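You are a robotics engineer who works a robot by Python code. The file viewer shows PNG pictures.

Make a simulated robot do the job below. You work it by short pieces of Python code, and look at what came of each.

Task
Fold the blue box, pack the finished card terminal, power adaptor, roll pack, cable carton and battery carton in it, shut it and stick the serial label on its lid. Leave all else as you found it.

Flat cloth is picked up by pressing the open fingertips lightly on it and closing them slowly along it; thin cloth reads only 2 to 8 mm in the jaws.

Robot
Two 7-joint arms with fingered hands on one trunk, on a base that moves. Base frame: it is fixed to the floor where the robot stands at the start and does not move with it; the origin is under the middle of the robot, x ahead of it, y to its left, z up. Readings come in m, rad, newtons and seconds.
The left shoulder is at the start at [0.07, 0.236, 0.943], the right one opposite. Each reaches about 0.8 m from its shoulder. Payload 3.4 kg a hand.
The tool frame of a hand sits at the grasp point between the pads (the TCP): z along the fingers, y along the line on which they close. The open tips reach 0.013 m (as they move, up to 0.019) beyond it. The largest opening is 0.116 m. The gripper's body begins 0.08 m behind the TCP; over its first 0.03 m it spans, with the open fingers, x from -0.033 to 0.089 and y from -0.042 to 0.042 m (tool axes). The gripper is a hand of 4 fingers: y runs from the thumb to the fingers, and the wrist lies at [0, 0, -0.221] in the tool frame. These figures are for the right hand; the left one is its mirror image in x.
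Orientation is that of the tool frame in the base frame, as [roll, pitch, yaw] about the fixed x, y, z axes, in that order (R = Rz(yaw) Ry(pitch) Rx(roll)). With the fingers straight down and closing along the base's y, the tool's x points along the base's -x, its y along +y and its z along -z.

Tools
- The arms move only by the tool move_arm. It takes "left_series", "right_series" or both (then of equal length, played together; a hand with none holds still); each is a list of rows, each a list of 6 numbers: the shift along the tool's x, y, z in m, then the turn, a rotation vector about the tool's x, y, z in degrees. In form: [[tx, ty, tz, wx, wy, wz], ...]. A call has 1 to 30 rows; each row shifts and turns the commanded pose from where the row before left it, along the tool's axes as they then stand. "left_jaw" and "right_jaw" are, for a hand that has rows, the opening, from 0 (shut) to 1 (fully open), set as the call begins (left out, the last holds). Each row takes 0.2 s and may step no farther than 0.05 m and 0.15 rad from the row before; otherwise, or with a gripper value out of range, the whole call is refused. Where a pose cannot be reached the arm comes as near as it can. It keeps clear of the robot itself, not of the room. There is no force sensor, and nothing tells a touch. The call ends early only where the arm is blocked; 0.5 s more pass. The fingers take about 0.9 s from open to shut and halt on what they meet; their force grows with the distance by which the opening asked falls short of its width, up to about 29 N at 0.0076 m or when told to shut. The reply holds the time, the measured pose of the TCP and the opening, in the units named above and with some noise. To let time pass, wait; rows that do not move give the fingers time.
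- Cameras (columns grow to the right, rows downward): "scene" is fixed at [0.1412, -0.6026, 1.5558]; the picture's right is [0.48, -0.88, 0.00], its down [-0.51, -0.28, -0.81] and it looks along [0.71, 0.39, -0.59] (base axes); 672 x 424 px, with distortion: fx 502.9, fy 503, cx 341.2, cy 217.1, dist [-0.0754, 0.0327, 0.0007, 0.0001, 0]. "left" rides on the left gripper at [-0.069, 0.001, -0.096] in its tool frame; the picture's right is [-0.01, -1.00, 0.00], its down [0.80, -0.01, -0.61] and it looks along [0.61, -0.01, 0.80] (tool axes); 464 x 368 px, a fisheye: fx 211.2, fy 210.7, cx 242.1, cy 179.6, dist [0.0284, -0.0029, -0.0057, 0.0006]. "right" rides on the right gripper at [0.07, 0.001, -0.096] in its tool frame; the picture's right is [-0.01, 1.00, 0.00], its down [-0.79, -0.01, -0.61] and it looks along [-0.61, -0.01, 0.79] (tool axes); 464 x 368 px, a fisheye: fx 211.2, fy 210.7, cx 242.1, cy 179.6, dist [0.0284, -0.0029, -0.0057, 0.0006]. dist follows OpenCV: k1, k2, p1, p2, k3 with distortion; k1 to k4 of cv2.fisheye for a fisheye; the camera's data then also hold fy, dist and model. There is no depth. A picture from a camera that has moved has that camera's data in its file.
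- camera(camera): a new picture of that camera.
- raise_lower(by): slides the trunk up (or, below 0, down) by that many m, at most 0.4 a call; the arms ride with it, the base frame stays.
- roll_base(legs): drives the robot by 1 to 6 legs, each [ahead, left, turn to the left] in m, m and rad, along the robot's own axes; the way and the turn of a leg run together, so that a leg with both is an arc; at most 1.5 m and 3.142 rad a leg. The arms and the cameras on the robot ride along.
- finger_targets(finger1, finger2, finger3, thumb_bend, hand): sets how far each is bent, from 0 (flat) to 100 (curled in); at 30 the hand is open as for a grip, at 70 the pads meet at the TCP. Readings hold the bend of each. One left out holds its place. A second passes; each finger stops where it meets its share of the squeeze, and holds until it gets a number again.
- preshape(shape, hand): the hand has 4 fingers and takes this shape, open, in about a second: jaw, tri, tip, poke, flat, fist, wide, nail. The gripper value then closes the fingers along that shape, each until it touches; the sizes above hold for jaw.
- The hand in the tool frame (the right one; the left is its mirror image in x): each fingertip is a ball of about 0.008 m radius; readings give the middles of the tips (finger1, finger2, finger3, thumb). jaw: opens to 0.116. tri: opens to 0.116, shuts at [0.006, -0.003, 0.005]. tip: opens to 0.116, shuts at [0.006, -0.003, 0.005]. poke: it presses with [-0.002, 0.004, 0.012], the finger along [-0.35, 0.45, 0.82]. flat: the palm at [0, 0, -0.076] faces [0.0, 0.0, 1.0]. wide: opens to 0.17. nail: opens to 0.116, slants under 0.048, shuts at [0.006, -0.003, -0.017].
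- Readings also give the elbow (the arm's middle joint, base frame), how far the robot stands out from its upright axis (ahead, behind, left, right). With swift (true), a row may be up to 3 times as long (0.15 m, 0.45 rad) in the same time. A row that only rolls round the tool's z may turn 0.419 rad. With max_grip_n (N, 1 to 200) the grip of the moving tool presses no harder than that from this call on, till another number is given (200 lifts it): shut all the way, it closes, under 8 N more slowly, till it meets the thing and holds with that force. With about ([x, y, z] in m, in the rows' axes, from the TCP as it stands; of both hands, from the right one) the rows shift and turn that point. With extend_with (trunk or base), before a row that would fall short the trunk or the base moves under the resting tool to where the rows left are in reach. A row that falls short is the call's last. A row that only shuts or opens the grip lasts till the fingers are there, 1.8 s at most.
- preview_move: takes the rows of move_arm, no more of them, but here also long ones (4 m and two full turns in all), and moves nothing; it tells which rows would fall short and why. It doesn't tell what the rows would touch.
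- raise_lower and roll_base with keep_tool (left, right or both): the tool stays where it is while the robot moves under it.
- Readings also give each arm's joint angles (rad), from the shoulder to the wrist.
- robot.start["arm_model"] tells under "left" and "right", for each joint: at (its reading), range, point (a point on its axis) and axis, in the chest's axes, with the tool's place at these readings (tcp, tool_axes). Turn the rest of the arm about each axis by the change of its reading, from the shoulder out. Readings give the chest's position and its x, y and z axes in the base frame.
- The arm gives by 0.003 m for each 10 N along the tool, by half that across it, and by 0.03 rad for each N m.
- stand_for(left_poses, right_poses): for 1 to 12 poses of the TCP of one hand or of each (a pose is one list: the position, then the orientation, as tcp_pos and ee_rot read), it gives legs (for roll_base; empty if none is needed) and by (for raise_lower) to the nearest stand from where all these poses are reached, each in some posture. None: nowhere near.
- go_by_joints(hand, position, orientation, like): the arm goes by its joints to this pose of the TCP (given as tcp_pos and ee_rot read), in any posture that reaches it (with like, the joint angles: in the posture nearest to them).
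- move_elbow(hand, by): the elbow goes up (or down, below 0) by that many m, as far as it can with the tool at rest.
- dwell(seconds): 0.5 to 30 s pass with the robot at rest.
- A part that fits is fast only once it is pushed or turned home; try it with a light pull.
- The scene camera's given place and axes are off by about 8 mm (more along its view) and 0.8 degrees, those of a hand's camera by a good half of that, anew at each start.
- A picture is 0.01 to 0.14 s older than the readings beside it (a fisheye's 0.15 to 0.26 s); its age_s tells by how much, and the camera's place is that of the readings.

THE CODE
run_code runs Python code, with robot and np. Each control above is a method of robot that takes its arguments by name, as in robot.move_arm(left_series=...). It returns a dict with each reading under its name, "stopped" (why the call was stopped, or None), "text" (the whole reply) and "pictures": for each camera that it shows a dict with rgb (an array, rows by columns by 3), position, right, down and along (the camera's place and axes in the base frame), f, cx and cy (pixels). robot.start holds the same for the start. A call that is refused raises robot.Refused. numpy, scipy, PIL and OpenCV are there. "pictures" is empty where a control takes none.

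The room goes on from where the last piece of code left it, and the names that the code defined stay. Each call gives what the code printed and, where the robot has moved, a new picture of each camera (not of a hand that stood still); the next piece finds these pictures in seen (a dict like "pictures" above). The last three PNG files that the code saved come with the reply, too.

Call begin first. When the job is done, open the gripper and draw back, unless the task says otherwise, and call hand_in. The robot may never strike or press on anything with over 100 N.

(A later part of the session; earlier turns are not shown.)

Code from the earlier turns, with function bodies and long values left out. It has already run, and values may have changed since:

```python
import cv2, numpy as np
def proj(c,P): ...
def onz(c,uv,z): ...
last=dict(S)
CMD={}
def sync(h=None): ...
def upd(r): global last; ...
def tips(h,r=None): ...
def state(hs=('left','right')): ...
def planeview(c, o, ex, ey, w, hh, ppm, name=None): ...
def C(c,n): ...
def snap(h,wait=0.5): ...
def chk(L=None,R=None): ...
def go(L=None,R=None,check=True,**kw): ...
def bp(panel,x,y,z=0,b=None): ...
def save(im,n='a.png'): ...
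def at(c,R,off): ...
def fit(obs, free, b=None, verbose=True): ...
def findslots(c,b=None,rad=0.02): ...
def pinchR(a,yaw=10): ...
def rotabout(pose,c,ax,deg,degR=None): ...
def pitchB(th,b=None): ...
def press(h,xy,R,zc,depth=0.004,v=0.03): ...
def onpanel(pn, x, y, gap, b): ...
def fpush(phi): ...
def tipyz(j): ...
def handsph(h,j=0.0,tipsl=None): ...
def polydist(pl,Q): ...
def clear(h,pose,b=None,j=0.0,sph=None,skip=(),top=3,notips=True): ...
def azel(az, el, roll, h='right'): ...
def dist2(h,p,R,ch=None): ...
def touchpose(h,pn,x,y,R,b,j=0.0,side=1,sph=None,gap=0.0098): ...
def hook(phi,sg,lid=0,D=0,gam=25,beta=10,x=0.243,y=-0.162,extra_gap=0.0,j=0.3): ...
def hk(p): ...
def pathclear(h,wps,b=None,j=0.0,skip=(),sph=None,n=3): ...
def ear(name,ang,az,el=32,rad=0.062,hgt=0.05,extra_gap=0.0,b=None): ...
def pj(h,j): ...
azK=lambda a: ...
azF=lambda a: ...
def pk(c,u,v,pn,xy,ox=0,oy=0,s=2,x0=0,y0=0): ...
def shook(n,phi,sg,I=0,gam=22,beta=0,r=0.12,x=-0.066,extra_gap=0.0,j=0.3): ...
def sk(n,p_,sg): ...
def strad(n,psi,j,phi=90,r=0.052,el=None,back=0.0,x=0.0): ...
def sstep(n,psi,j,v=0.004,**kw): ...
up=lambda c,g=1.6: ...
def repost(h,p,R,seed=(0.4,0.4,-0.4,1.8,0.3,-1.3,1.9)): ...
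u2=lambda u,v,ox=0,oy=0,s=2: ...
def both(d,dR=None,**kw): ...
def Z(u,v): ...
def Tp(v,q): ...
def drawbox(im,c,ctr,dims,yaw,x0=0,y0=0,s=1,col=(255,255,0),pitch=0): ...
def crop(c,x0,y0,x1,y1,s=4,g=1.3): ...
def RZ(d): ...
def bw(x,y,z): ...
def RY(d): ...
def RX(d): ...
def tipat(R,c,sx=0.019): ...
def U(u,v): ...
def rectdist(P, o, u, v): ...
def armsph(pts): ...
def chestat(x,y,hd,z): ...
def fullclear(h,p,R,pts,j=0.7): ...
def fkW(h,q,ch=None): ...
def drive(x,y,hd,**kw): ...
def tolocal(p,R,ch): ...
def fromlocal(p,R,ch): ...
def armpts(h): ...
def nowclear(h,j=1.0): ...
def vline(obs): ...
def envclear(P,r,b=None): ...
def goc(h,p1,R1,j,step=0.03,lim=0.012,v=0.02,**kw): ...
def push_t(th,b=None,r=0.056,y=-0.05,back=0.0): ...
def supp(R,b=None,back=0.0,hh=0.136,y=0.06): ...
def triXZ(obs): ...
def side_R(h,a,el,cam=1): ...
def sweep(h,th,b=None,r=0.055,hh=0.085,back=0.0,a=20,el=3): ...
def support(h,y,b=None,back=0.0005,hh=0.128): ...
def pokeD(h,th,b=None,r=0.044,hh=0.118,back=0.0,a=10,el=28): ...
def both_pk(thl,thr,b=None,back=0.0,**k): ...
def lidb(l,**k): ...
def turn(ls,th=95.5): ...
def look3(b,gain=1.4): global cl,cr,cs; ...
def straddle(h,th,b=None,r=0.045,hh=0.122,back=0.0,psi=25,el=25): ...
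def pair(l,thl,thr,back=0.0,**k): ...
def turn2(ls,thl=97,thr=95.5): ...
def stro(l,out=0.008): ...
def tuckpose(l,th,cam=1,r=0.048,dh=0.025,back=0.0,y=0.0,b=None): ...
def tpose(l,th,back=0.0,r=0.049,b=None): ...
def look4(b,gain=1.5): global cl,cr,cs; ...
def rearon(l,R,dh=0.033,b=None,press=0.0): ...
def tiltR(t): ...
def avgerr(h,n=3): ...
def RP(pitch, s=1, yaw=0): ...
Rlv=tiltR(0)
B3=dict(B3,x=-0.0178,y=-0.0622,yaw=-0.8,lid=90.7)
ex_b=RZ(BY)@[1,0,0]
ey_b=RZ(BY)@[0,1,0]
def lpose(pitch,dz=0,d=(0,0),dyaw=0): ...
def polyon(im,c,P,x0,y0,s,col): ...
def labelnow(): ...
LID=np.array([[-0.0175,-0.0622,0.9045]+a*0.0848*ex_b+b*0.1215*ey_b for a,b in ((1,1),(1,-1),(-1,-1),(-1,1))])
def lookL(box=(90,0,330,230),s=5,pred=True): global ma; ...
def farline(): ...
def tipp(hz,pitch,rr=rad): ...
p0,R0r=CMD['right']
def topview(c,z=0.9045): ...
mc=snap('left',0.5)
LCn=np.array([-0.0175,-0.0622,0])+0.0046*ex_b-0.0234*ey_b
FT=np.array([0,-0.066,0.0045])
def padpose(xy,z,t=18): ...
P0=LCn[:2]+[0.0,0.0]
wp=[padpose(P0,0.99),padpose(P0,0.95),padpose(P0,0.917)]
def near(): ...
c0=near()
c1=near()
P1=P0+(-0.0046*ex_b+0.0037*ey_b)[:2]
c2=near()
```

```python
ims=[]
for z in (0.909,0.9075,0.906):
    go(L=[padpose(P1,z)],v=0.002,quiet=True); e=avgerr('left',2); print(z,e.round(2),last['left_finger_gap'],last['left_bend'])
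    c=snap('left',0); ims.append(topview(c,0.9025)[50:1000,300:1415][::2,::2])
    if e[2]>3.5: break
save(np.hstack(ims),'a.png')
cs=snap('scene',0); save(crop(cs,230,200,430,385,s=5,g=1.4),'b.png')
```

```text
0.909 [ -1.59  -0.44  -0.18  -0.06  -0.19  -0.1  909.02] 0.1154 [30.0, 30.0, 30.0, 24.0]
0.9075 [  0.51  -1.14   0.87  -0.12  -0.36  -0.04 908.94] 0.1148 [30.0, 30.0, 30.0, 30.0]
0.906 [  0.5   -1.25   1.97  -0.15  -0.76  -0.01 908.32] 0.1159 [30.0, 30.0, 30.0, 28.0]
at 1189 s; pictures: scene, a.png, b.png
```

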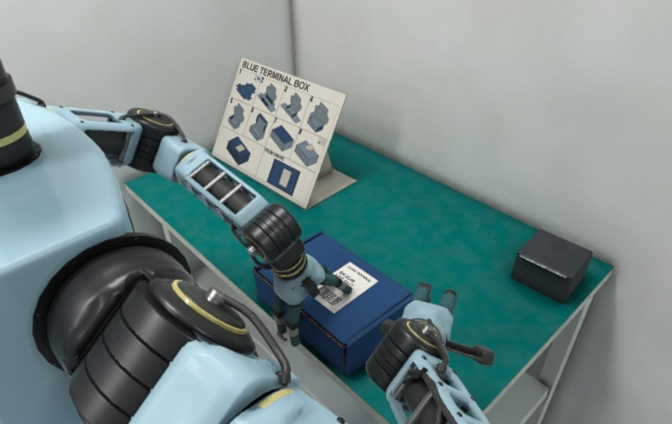

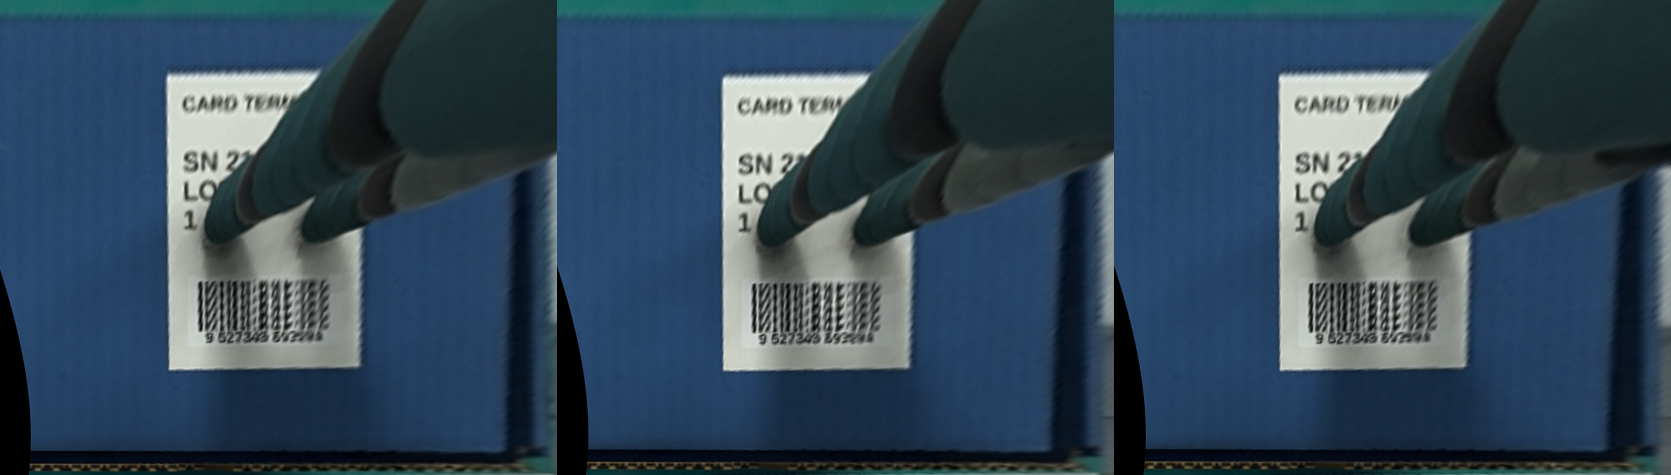

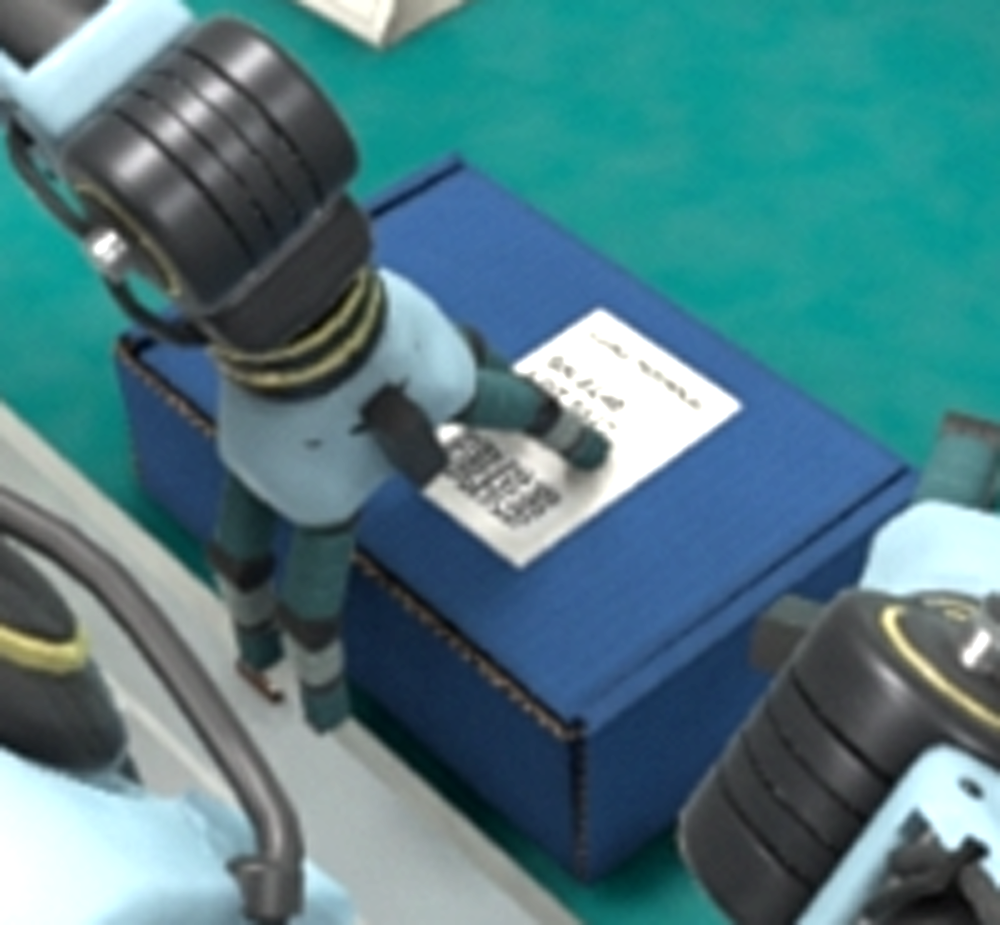

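```python
P2=P1+(-0.0046*ex_b+0.0037*ey_b)[:2]
c1=snap('left',0.5)
go(L=[padpose(P2,0.906)],v=0.0015,quiet=True); e=avgerr('left',2); print(e.round(2),last['left_finger_gap'],last['left_bend'],tips('left')[2:])
c2=snap('left',0)
save(np.hstack([topview(c,0.9015)[50:1000,400:1415] for c in (c1,c2)]),'a.png')
cs=snap('scene',0); save(crop(cs,230,200,430,385,s=5,g=1.4),'b.png')
```

```text
[ -0.51  -3.04   1.67  -0.01  -0.53  -0.27 908.06] 0.116 [30.0, 30.0, 30.0, 29.0] [[-0.0234 -0.1001  0.9079]
 [-0.0226 -0.0628  0.9082]]
at 1192 s; pictures: scene, left, b.png
```

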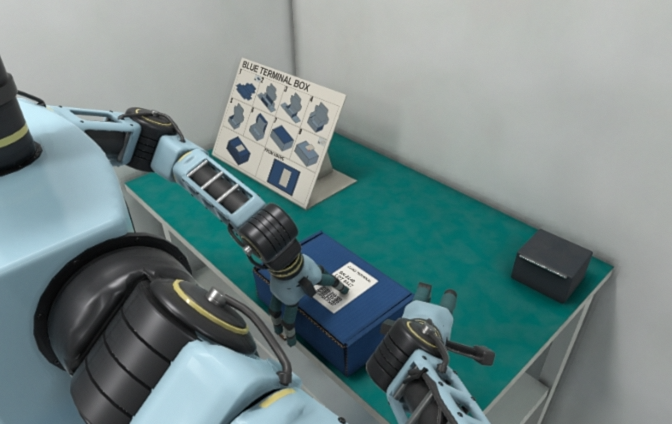

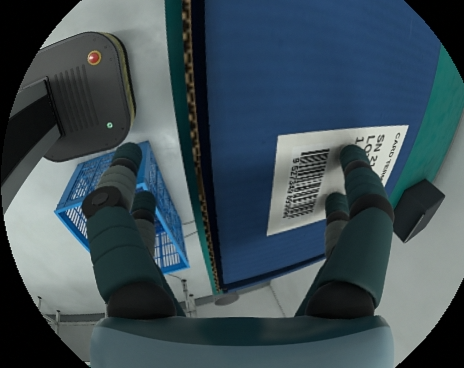

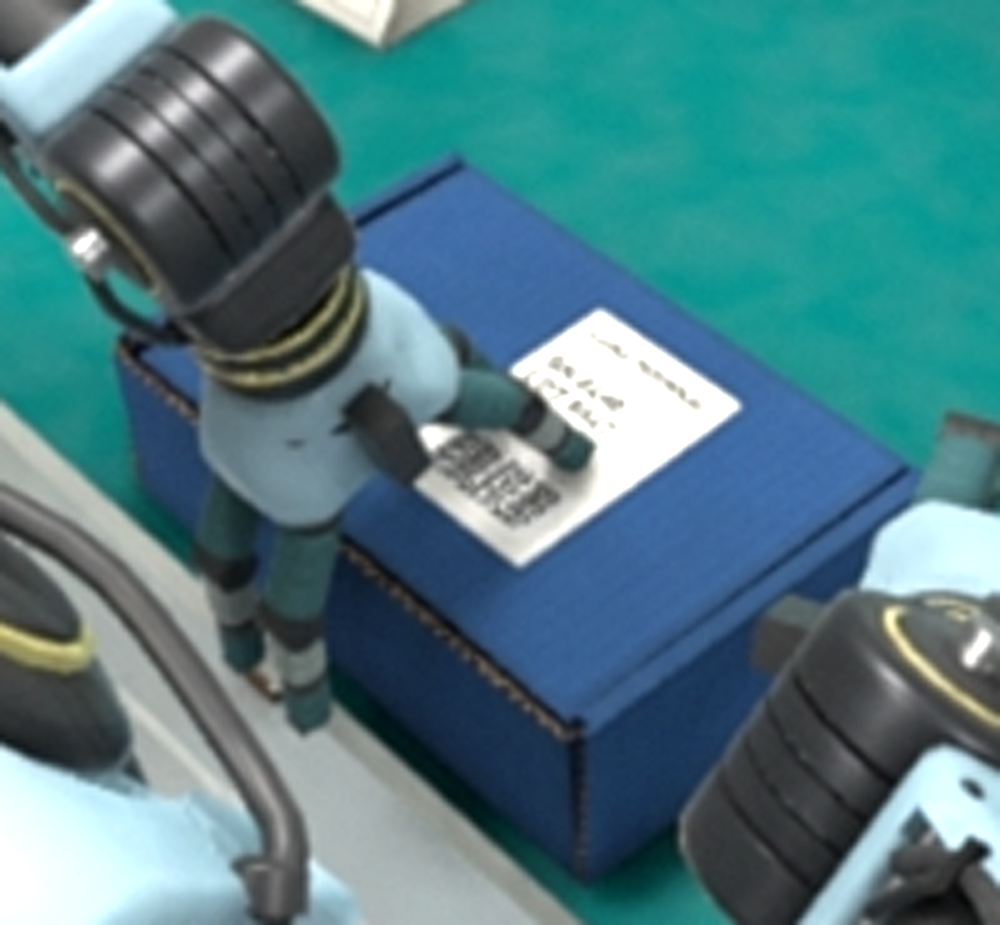

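```python
go(L=[padpose(LCn[:2],0.906)],v=0.002,quiet=True)
go(L=[padpose(LCn[:2],0.9045)],v=0.002,quiet=True); e=avgerr('left',4); print('mid',e.round(2))
go(L=[padpose(LCn[:2],0.93)],v=0.006,quiet=True)
go(L=[padpose(LCn[:2],0.985)],v=0.02,quiet=True)
J4=0.6; R4=tiltR(2.5)
def four(dy,z,dx=0): return at([*(LCn+dx*ex_b+dy*ey_b)[:2],z],R4,(0,0,0.0045))
go(L=[four(0,0.96)],v=0.02,lj=J4,quiet=True)
go(L=[four(0,0.917)],v=0.01)
print(tips('left'))
for z in (0.911,0.9095,0.908,0.9065,0.905):
    go(L=[four(0,z)],v=0.002,quiet=True); e=avgerr('left',2); print(z,e.round(2),tips('left')[:,2].round(4))
    if e[2]>3.0: break
cs=snap('scene',0); save(crop(cs,230,200,430,385,s=5,g=1.4),'b.png')
```

```text
mid [ -0.52  -1.69   2.85  -0.07  -0.99  -0.01 908.63]
left p [-0.0155 -0.0877  0.9212] err mm [-2.1 -2.  -0.3] deg [-0.1  0.1 -0. ] gap 0.0699 q [ 1.18  0.3  -1.49  1.44 -1.98  1.47  1.13] elb [-0.18  0.18  1.18]
[[-0.0565 -0.0672  0.9136]
 [-0.0575 -0.1061  0.9139]
 [ 0.0278 -0.106   0.9178]
 [ 0.0274 -0.0687  0.9183]]
0.911 [  0.35  -1.59   1.1    0.     0.18  -0.1  913.35] [0.9091 0.9094 0.9131 0.9136]
0.9095 [ -0.99  -2.33   2.     0.     0.3   -0.1  912.66] [0.9101 0.9093 0.9123 0.9128]
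0.908 [ -0.54  -2.4    3.3    0.06   0.47  -0.21 912.58] [0.9096 0.9102 0.913  0.9126]
at 1206 s; pictures: scene, left, b.png
```

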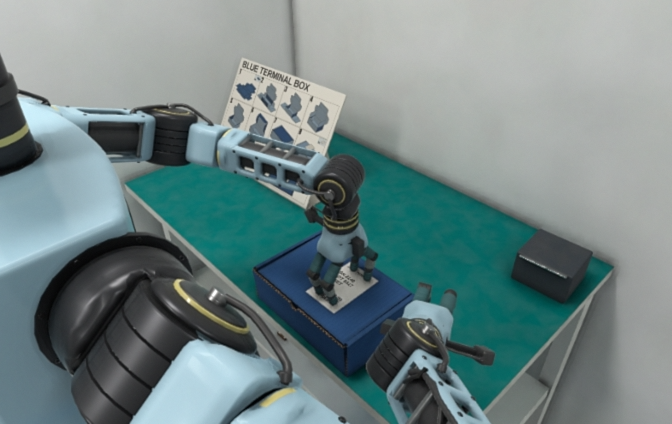

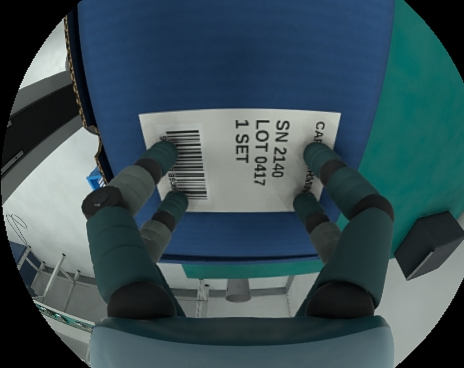

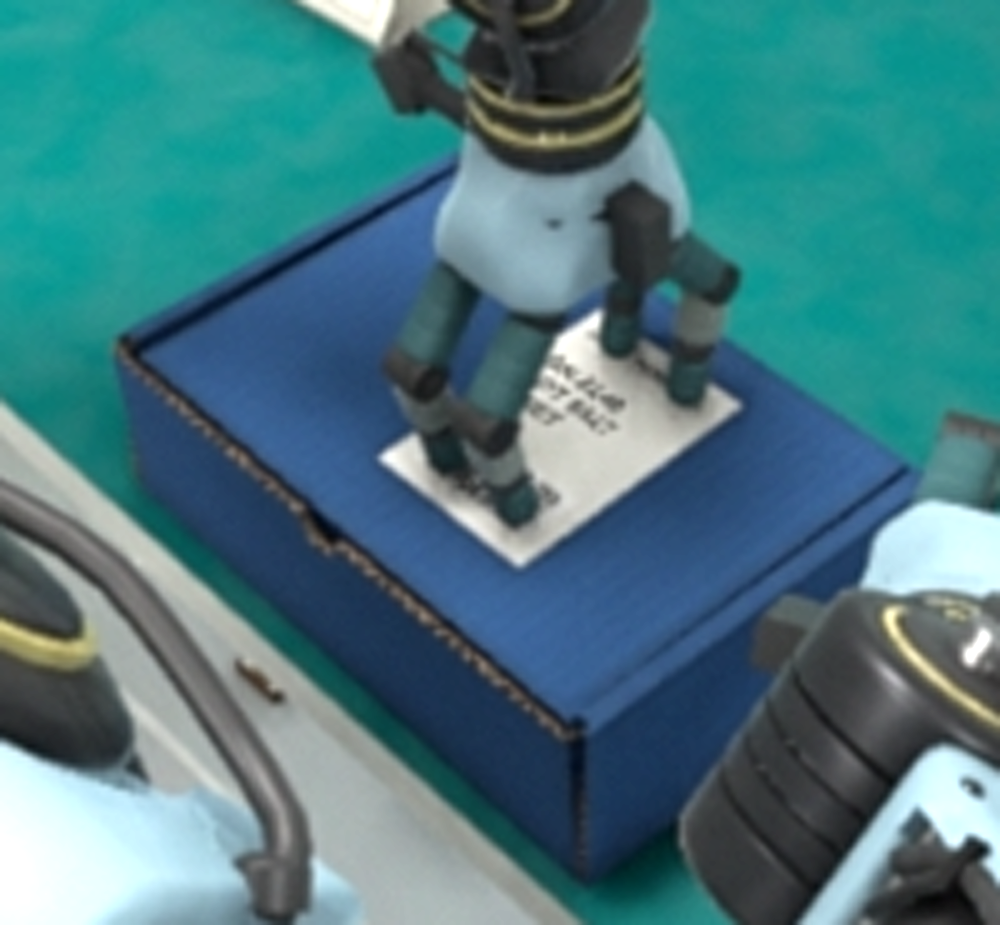

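```python
R4=tiltR(1.0)
go(L=[four(0,0.908)],v=0.002,quiet=True); print(avgerr('left',3).round(2))
go(L=[four(0.012,0.908),four(-0.009,0.908),four(0.001,0.908)],v=0.004,quiet=True); print(avgerr('left',1).round(2))
for j in (0.5,0.4,0.3,0.2,0.1):
    pj('left',j); print(j,avgerr('left',1).round(2))
go(L=[four(0,0.93)],v=0.006,quiet=True)
go(L=[four(0,0.97)],v=0.02,quiet=True)
pj('left',1.0)
goc('left',(-0.017,-0.035,1.03),Rlv,1.0,step=0.05,v=0.02)
md=snap('left',0.5); save(topview(md,0.903),'a.png')
cs=snap('scene',0); save(crop(cs,230,200,430,385,s=5,g=1.4),'b.png')
```

```text
[ -0.23  -1.51   3.23   0.19  -0.4   -0.08 912.34]
[  0.06  -2.9    3.5   -0.07  -0.63  -0.27 912.74]
0.5 [ -1.42  -2.53   2.8    0.11  -0.52  -0.16 911.8 ]
0.4 [ -0.79  -0.87   3.2    0.05  -0.4   -0.27 912.65]
0.3 [ -0.54  -0.68   3.7    0.28  -0.41  -0.1  912.77]
0.2 [ -0.41  -0.75   3.5    0.17  -0.4   -0.1  912.87]
0.1 [ -0.42  -3.05   3.6   -0.12  -0.63  -0.21 912.69]
[-0.0168 -0.0362  1.0309] {'sign': 0.32, 'wall': 0.477, 'lwall': 0.43, 'lid': 0.115} elbow [-0.18  0.22  1.22] q [ 1.32  0.48 -1.35  1.64 -1.79  1.69  1.11]
at 1238 s; pictures: scene, left, a.png, b.png
```

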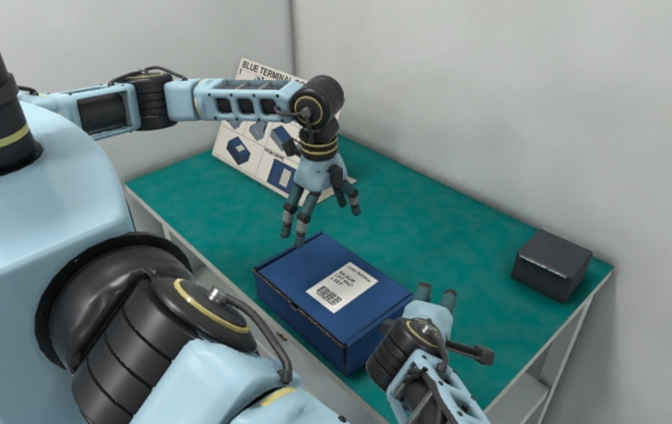

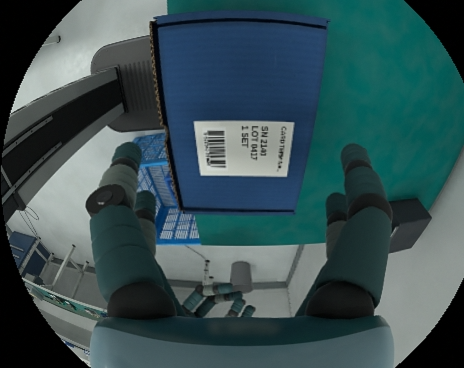

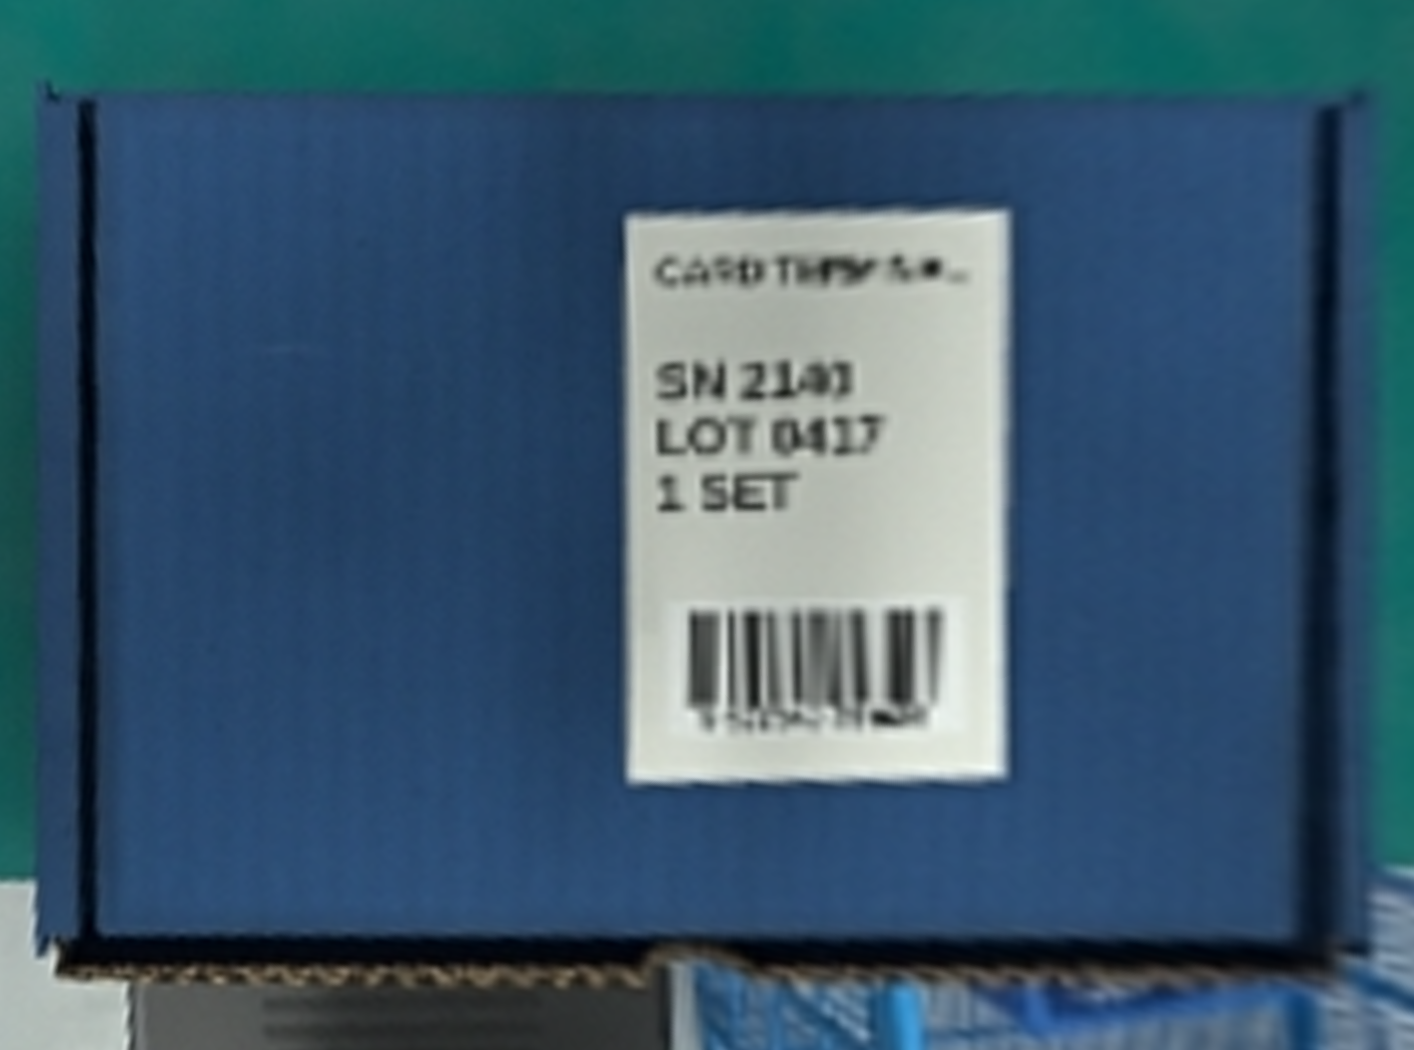

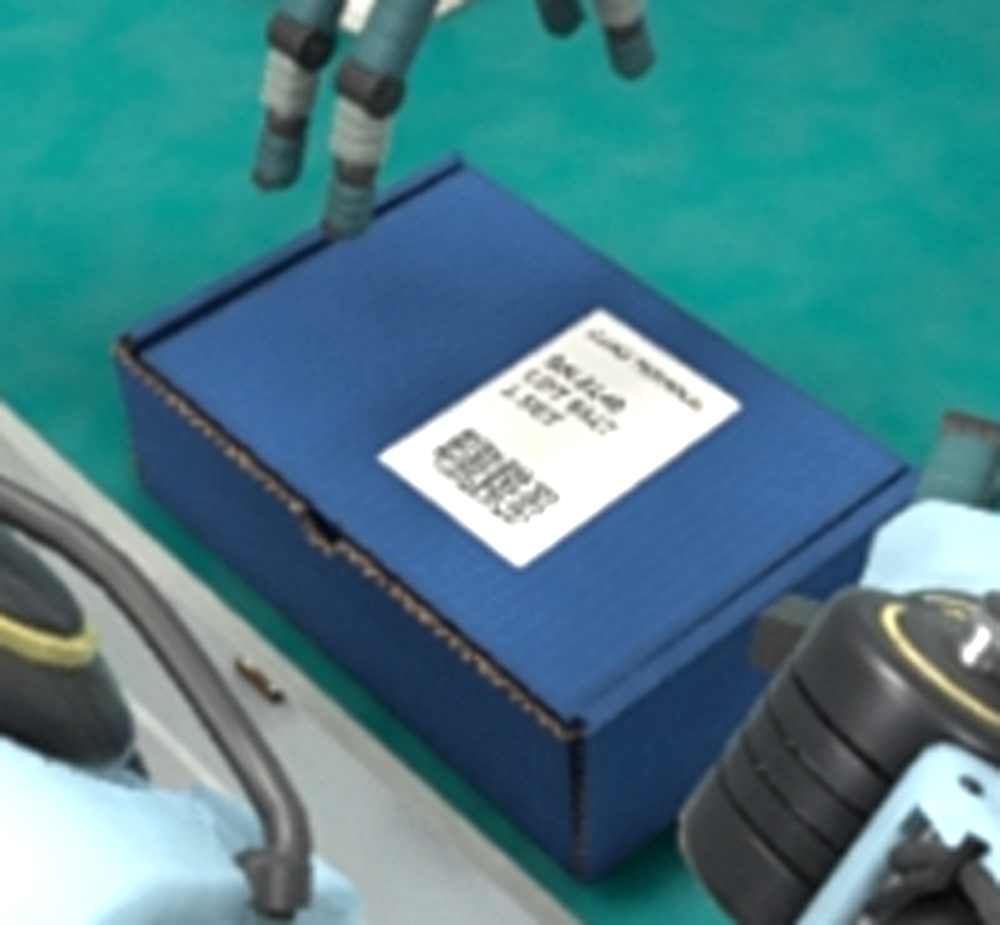

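```python
go(L=[((-0.03,0.05,1.05),Rlv)],v=0.03)
go(R=[(CMD['right'][0]+[0.0,-0.01,0.04],CMD['right'][1])],v=0.02)
upd(robot.preshape(shape='jaw',hand='right')); go(R=[(None,None)],rj=1.0,check=False,max_grip_n=200)
drive(-0.70,-0.03,0); sync(); state()
upd(robot.dwell(seconds=15))
cs=snap('scene',0)
s0=robot.start['pictures']['scene']['rgb']
save(np.vstack([cv2.resize(s0,None,fx=2,fy=2,interpolation=cv2.INTER_CUBIC),cv2.resize(cs['rgb'],None,fx=2,fy=2,interpolation=cv2.INTER_CUBIC)]),'a.png')
save(crop(cs,230,200,430,385,s=5,g=1.4),'b.png')
```

```text
left p [-0.0289  0.049   1.0502] err mm [ 1.1 -1.   0.2] deg [-0.1 -0.  -0. ] gap 0.1158 q [ 1.32  0.76 -1.29  1.82 -1.73  1.71  1.01] elb [-0.21  0.29  1.23]
right p [-0.0327 -0.3103  1.0288] err mm [-2.7 -0.3 -1.2] deg [ 0.  -0.2  0.2] gap 0.02 q [ 0.73  1.46 -1.23  2.41  0.28 -0.61 -2.05] elb [-0.38 -0.62  1.24]
right p [-0.0326 -0.3104  1.0285] err mm [-2.6 -0.4 -1.5] deg [ 0.  -0.2  0.2] gap 0.1154 q [ 0.73  1.46 -1.23  2.41  0.28 -0.61 -2.04] elb [-0.38 -0.62  1.24]
base (array([-0.6974, -0.0309]), -0.0050000000000000044)
left p [-0.2316  0.1272  1.0514] err mm [0. 0. 0.] deg [0. 0. 0.] gap 0.1158 q [ 1.32  0.76 -1.29  1.82 -1.73  1.71  1.01] elb [-0.42  0.37  1.23]
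right p [-0.2354 -0.2303  1.0293] err mm [0. 0. 0.] deg [0. 0. 0.] gap 0.1155 q [ 0.73  1.46 -1.23  2.41  0.28 -0.61 -2.05] elb [-0.59 -0.53  1.24]
at 1259 s; pictures: scene, right, left, a.png, b.png
```

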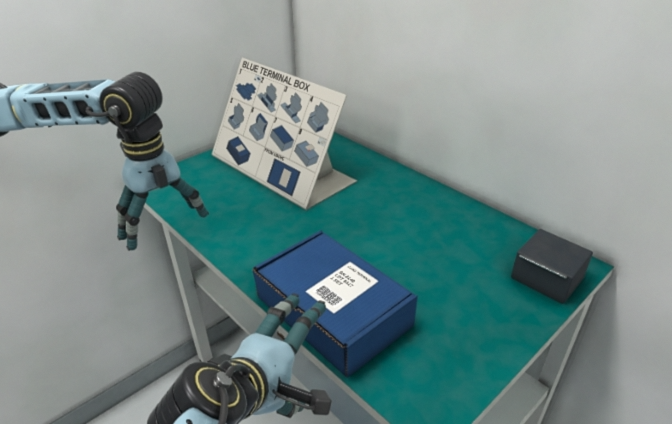

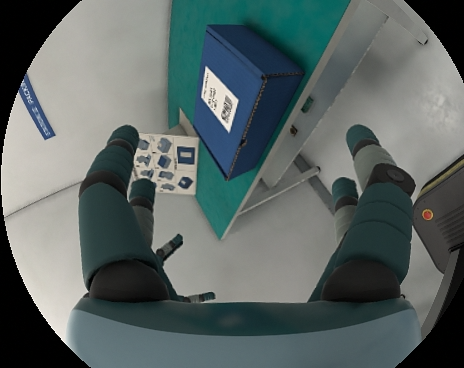

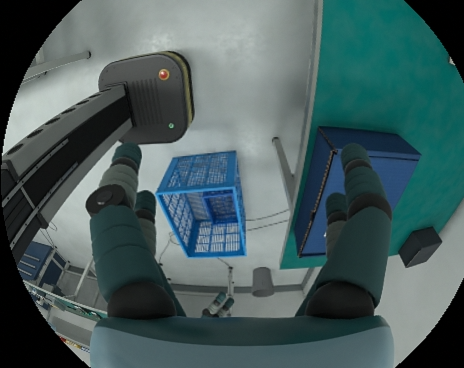

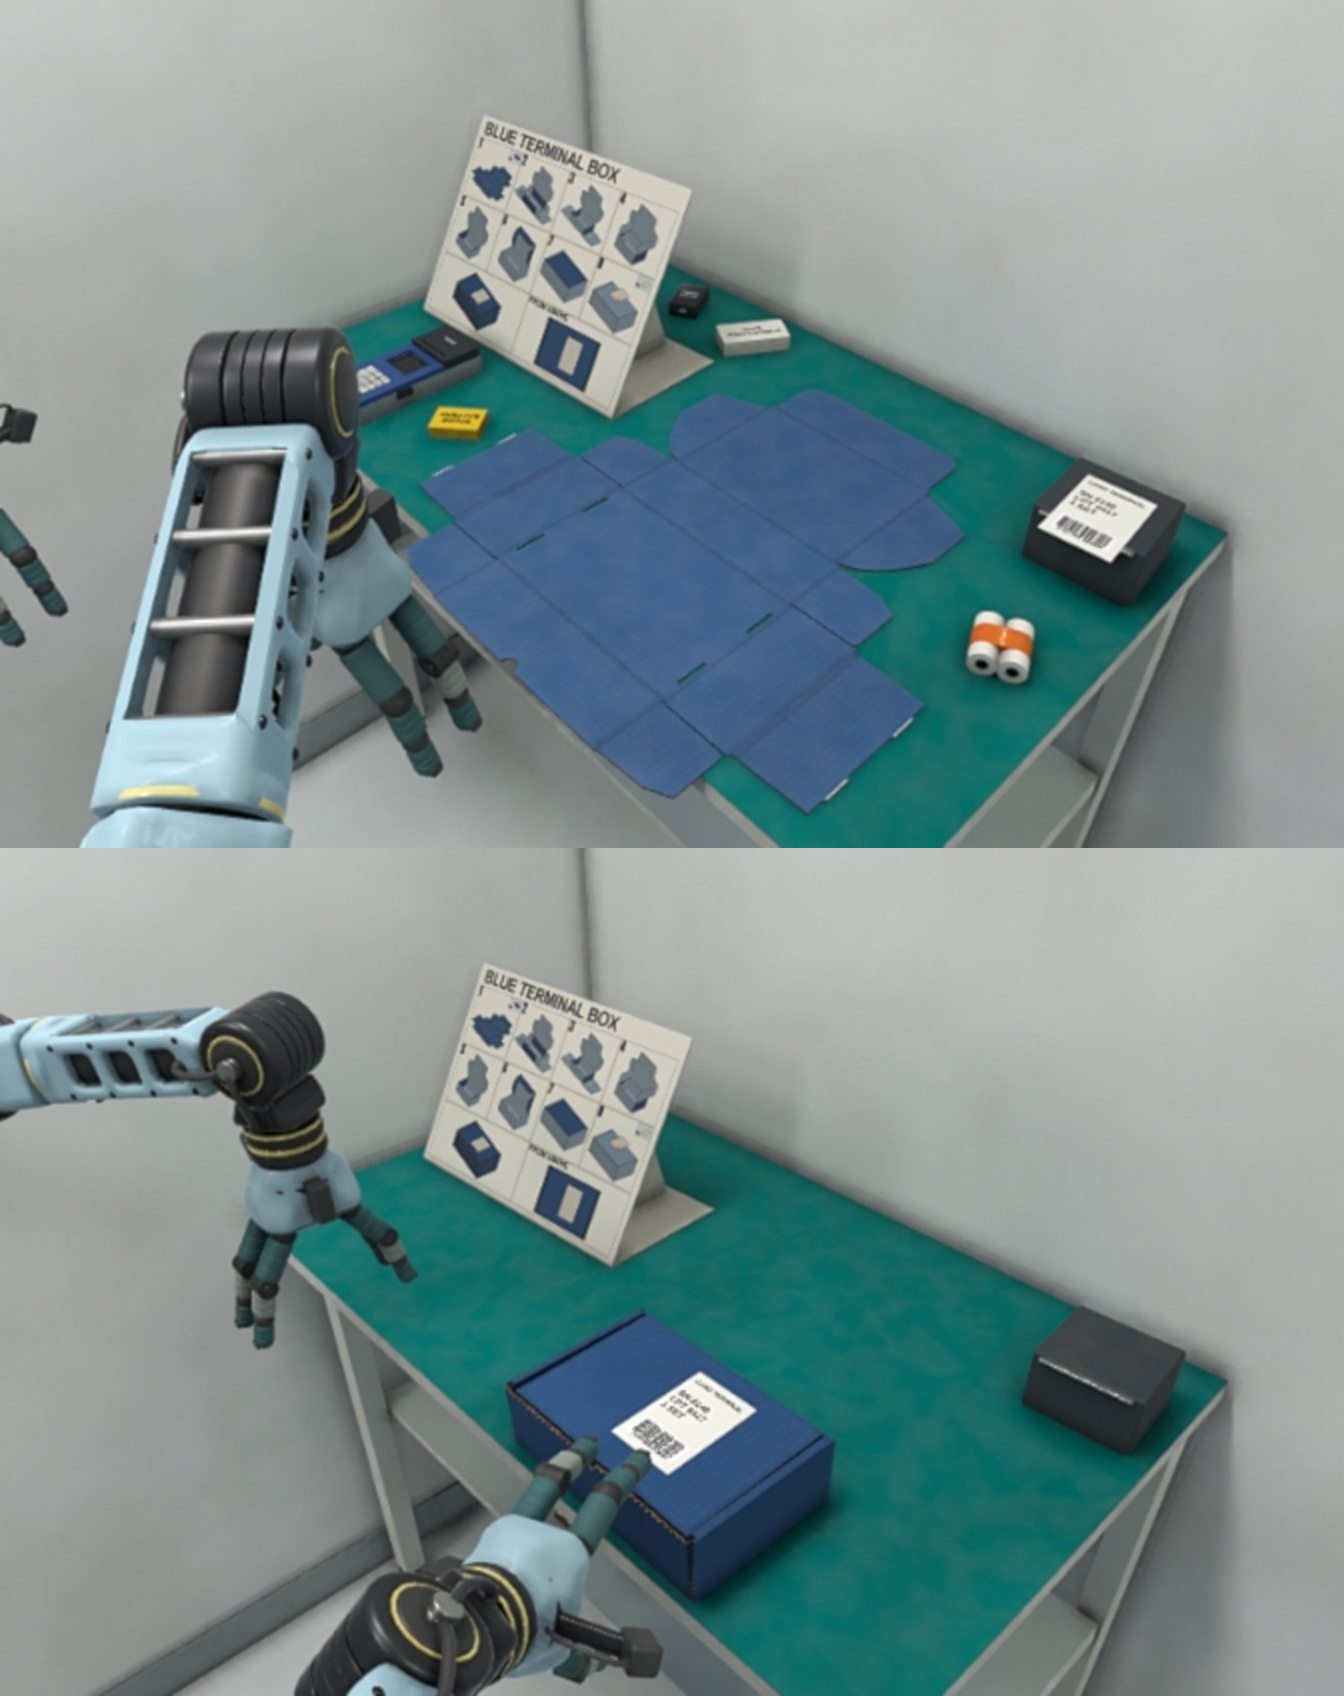

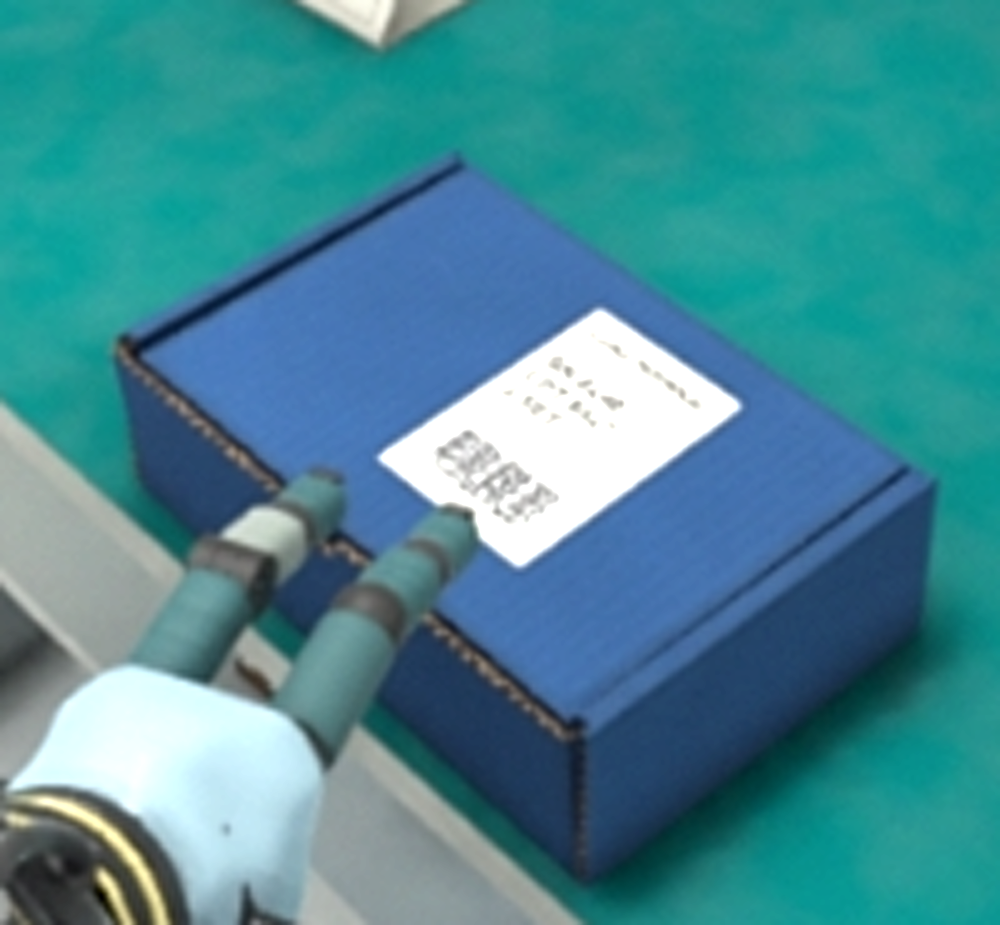

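```python
cr=snap('right',0)
Pb=onz(cr,(293,131),0.40); Pg=onz(cr,(307,104),0.40); print(Pb,Pg,onz(cs,(282,337),0.40))
Pm=(np.ravel(Pb)+np.ravel(Pg))/2
out=[]
for n in ('left','right'):
    if n in robot.start['pictures']:
        c=C(robot.start['pictures'][n],n); print(n,c['position'].round(2),proj(c,np.array([Pm])))
        out.append(up(c,1.2))
save(np.hstack(out),'a.png'); save(crop(cr,260,70,350,170,s=8,g=1.2),'b.png')
```

```text
[[0.0869 0.2758 0.4   ]] [[0.0948 0.1186 0.4   ]] [[0.0691 0.2697 0.4   ]]
left [-0.43  0.25  1.09] [[310.5503 -83.7323]]
right [-0.41 -0.17  1.16] [[286.1879 180.4541]]
at 1259 s; pictures: a.png, b.png
```

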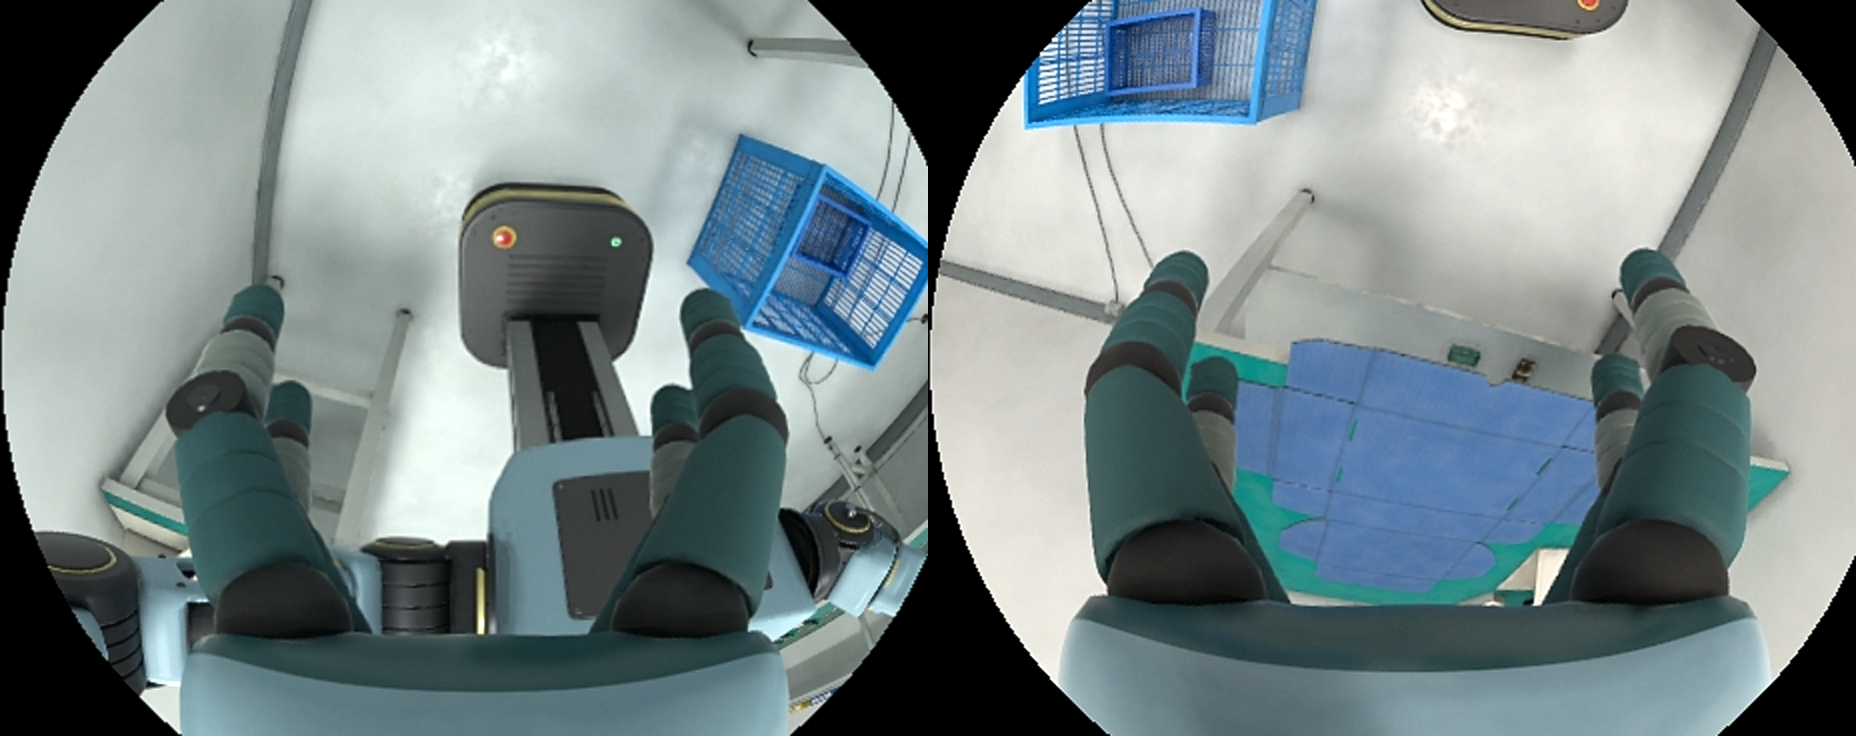

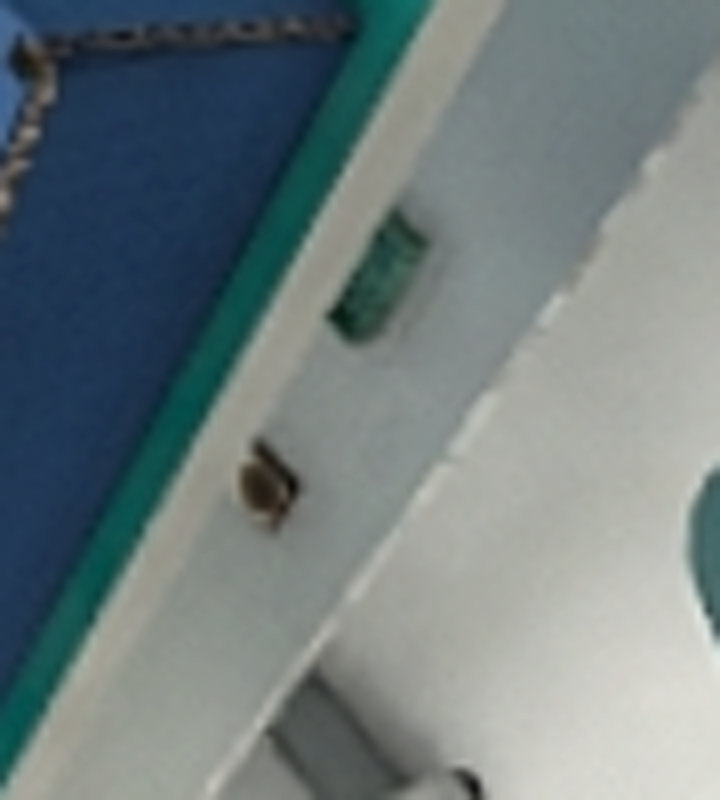

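Request:
hand_in()

```text
Handed in.
```

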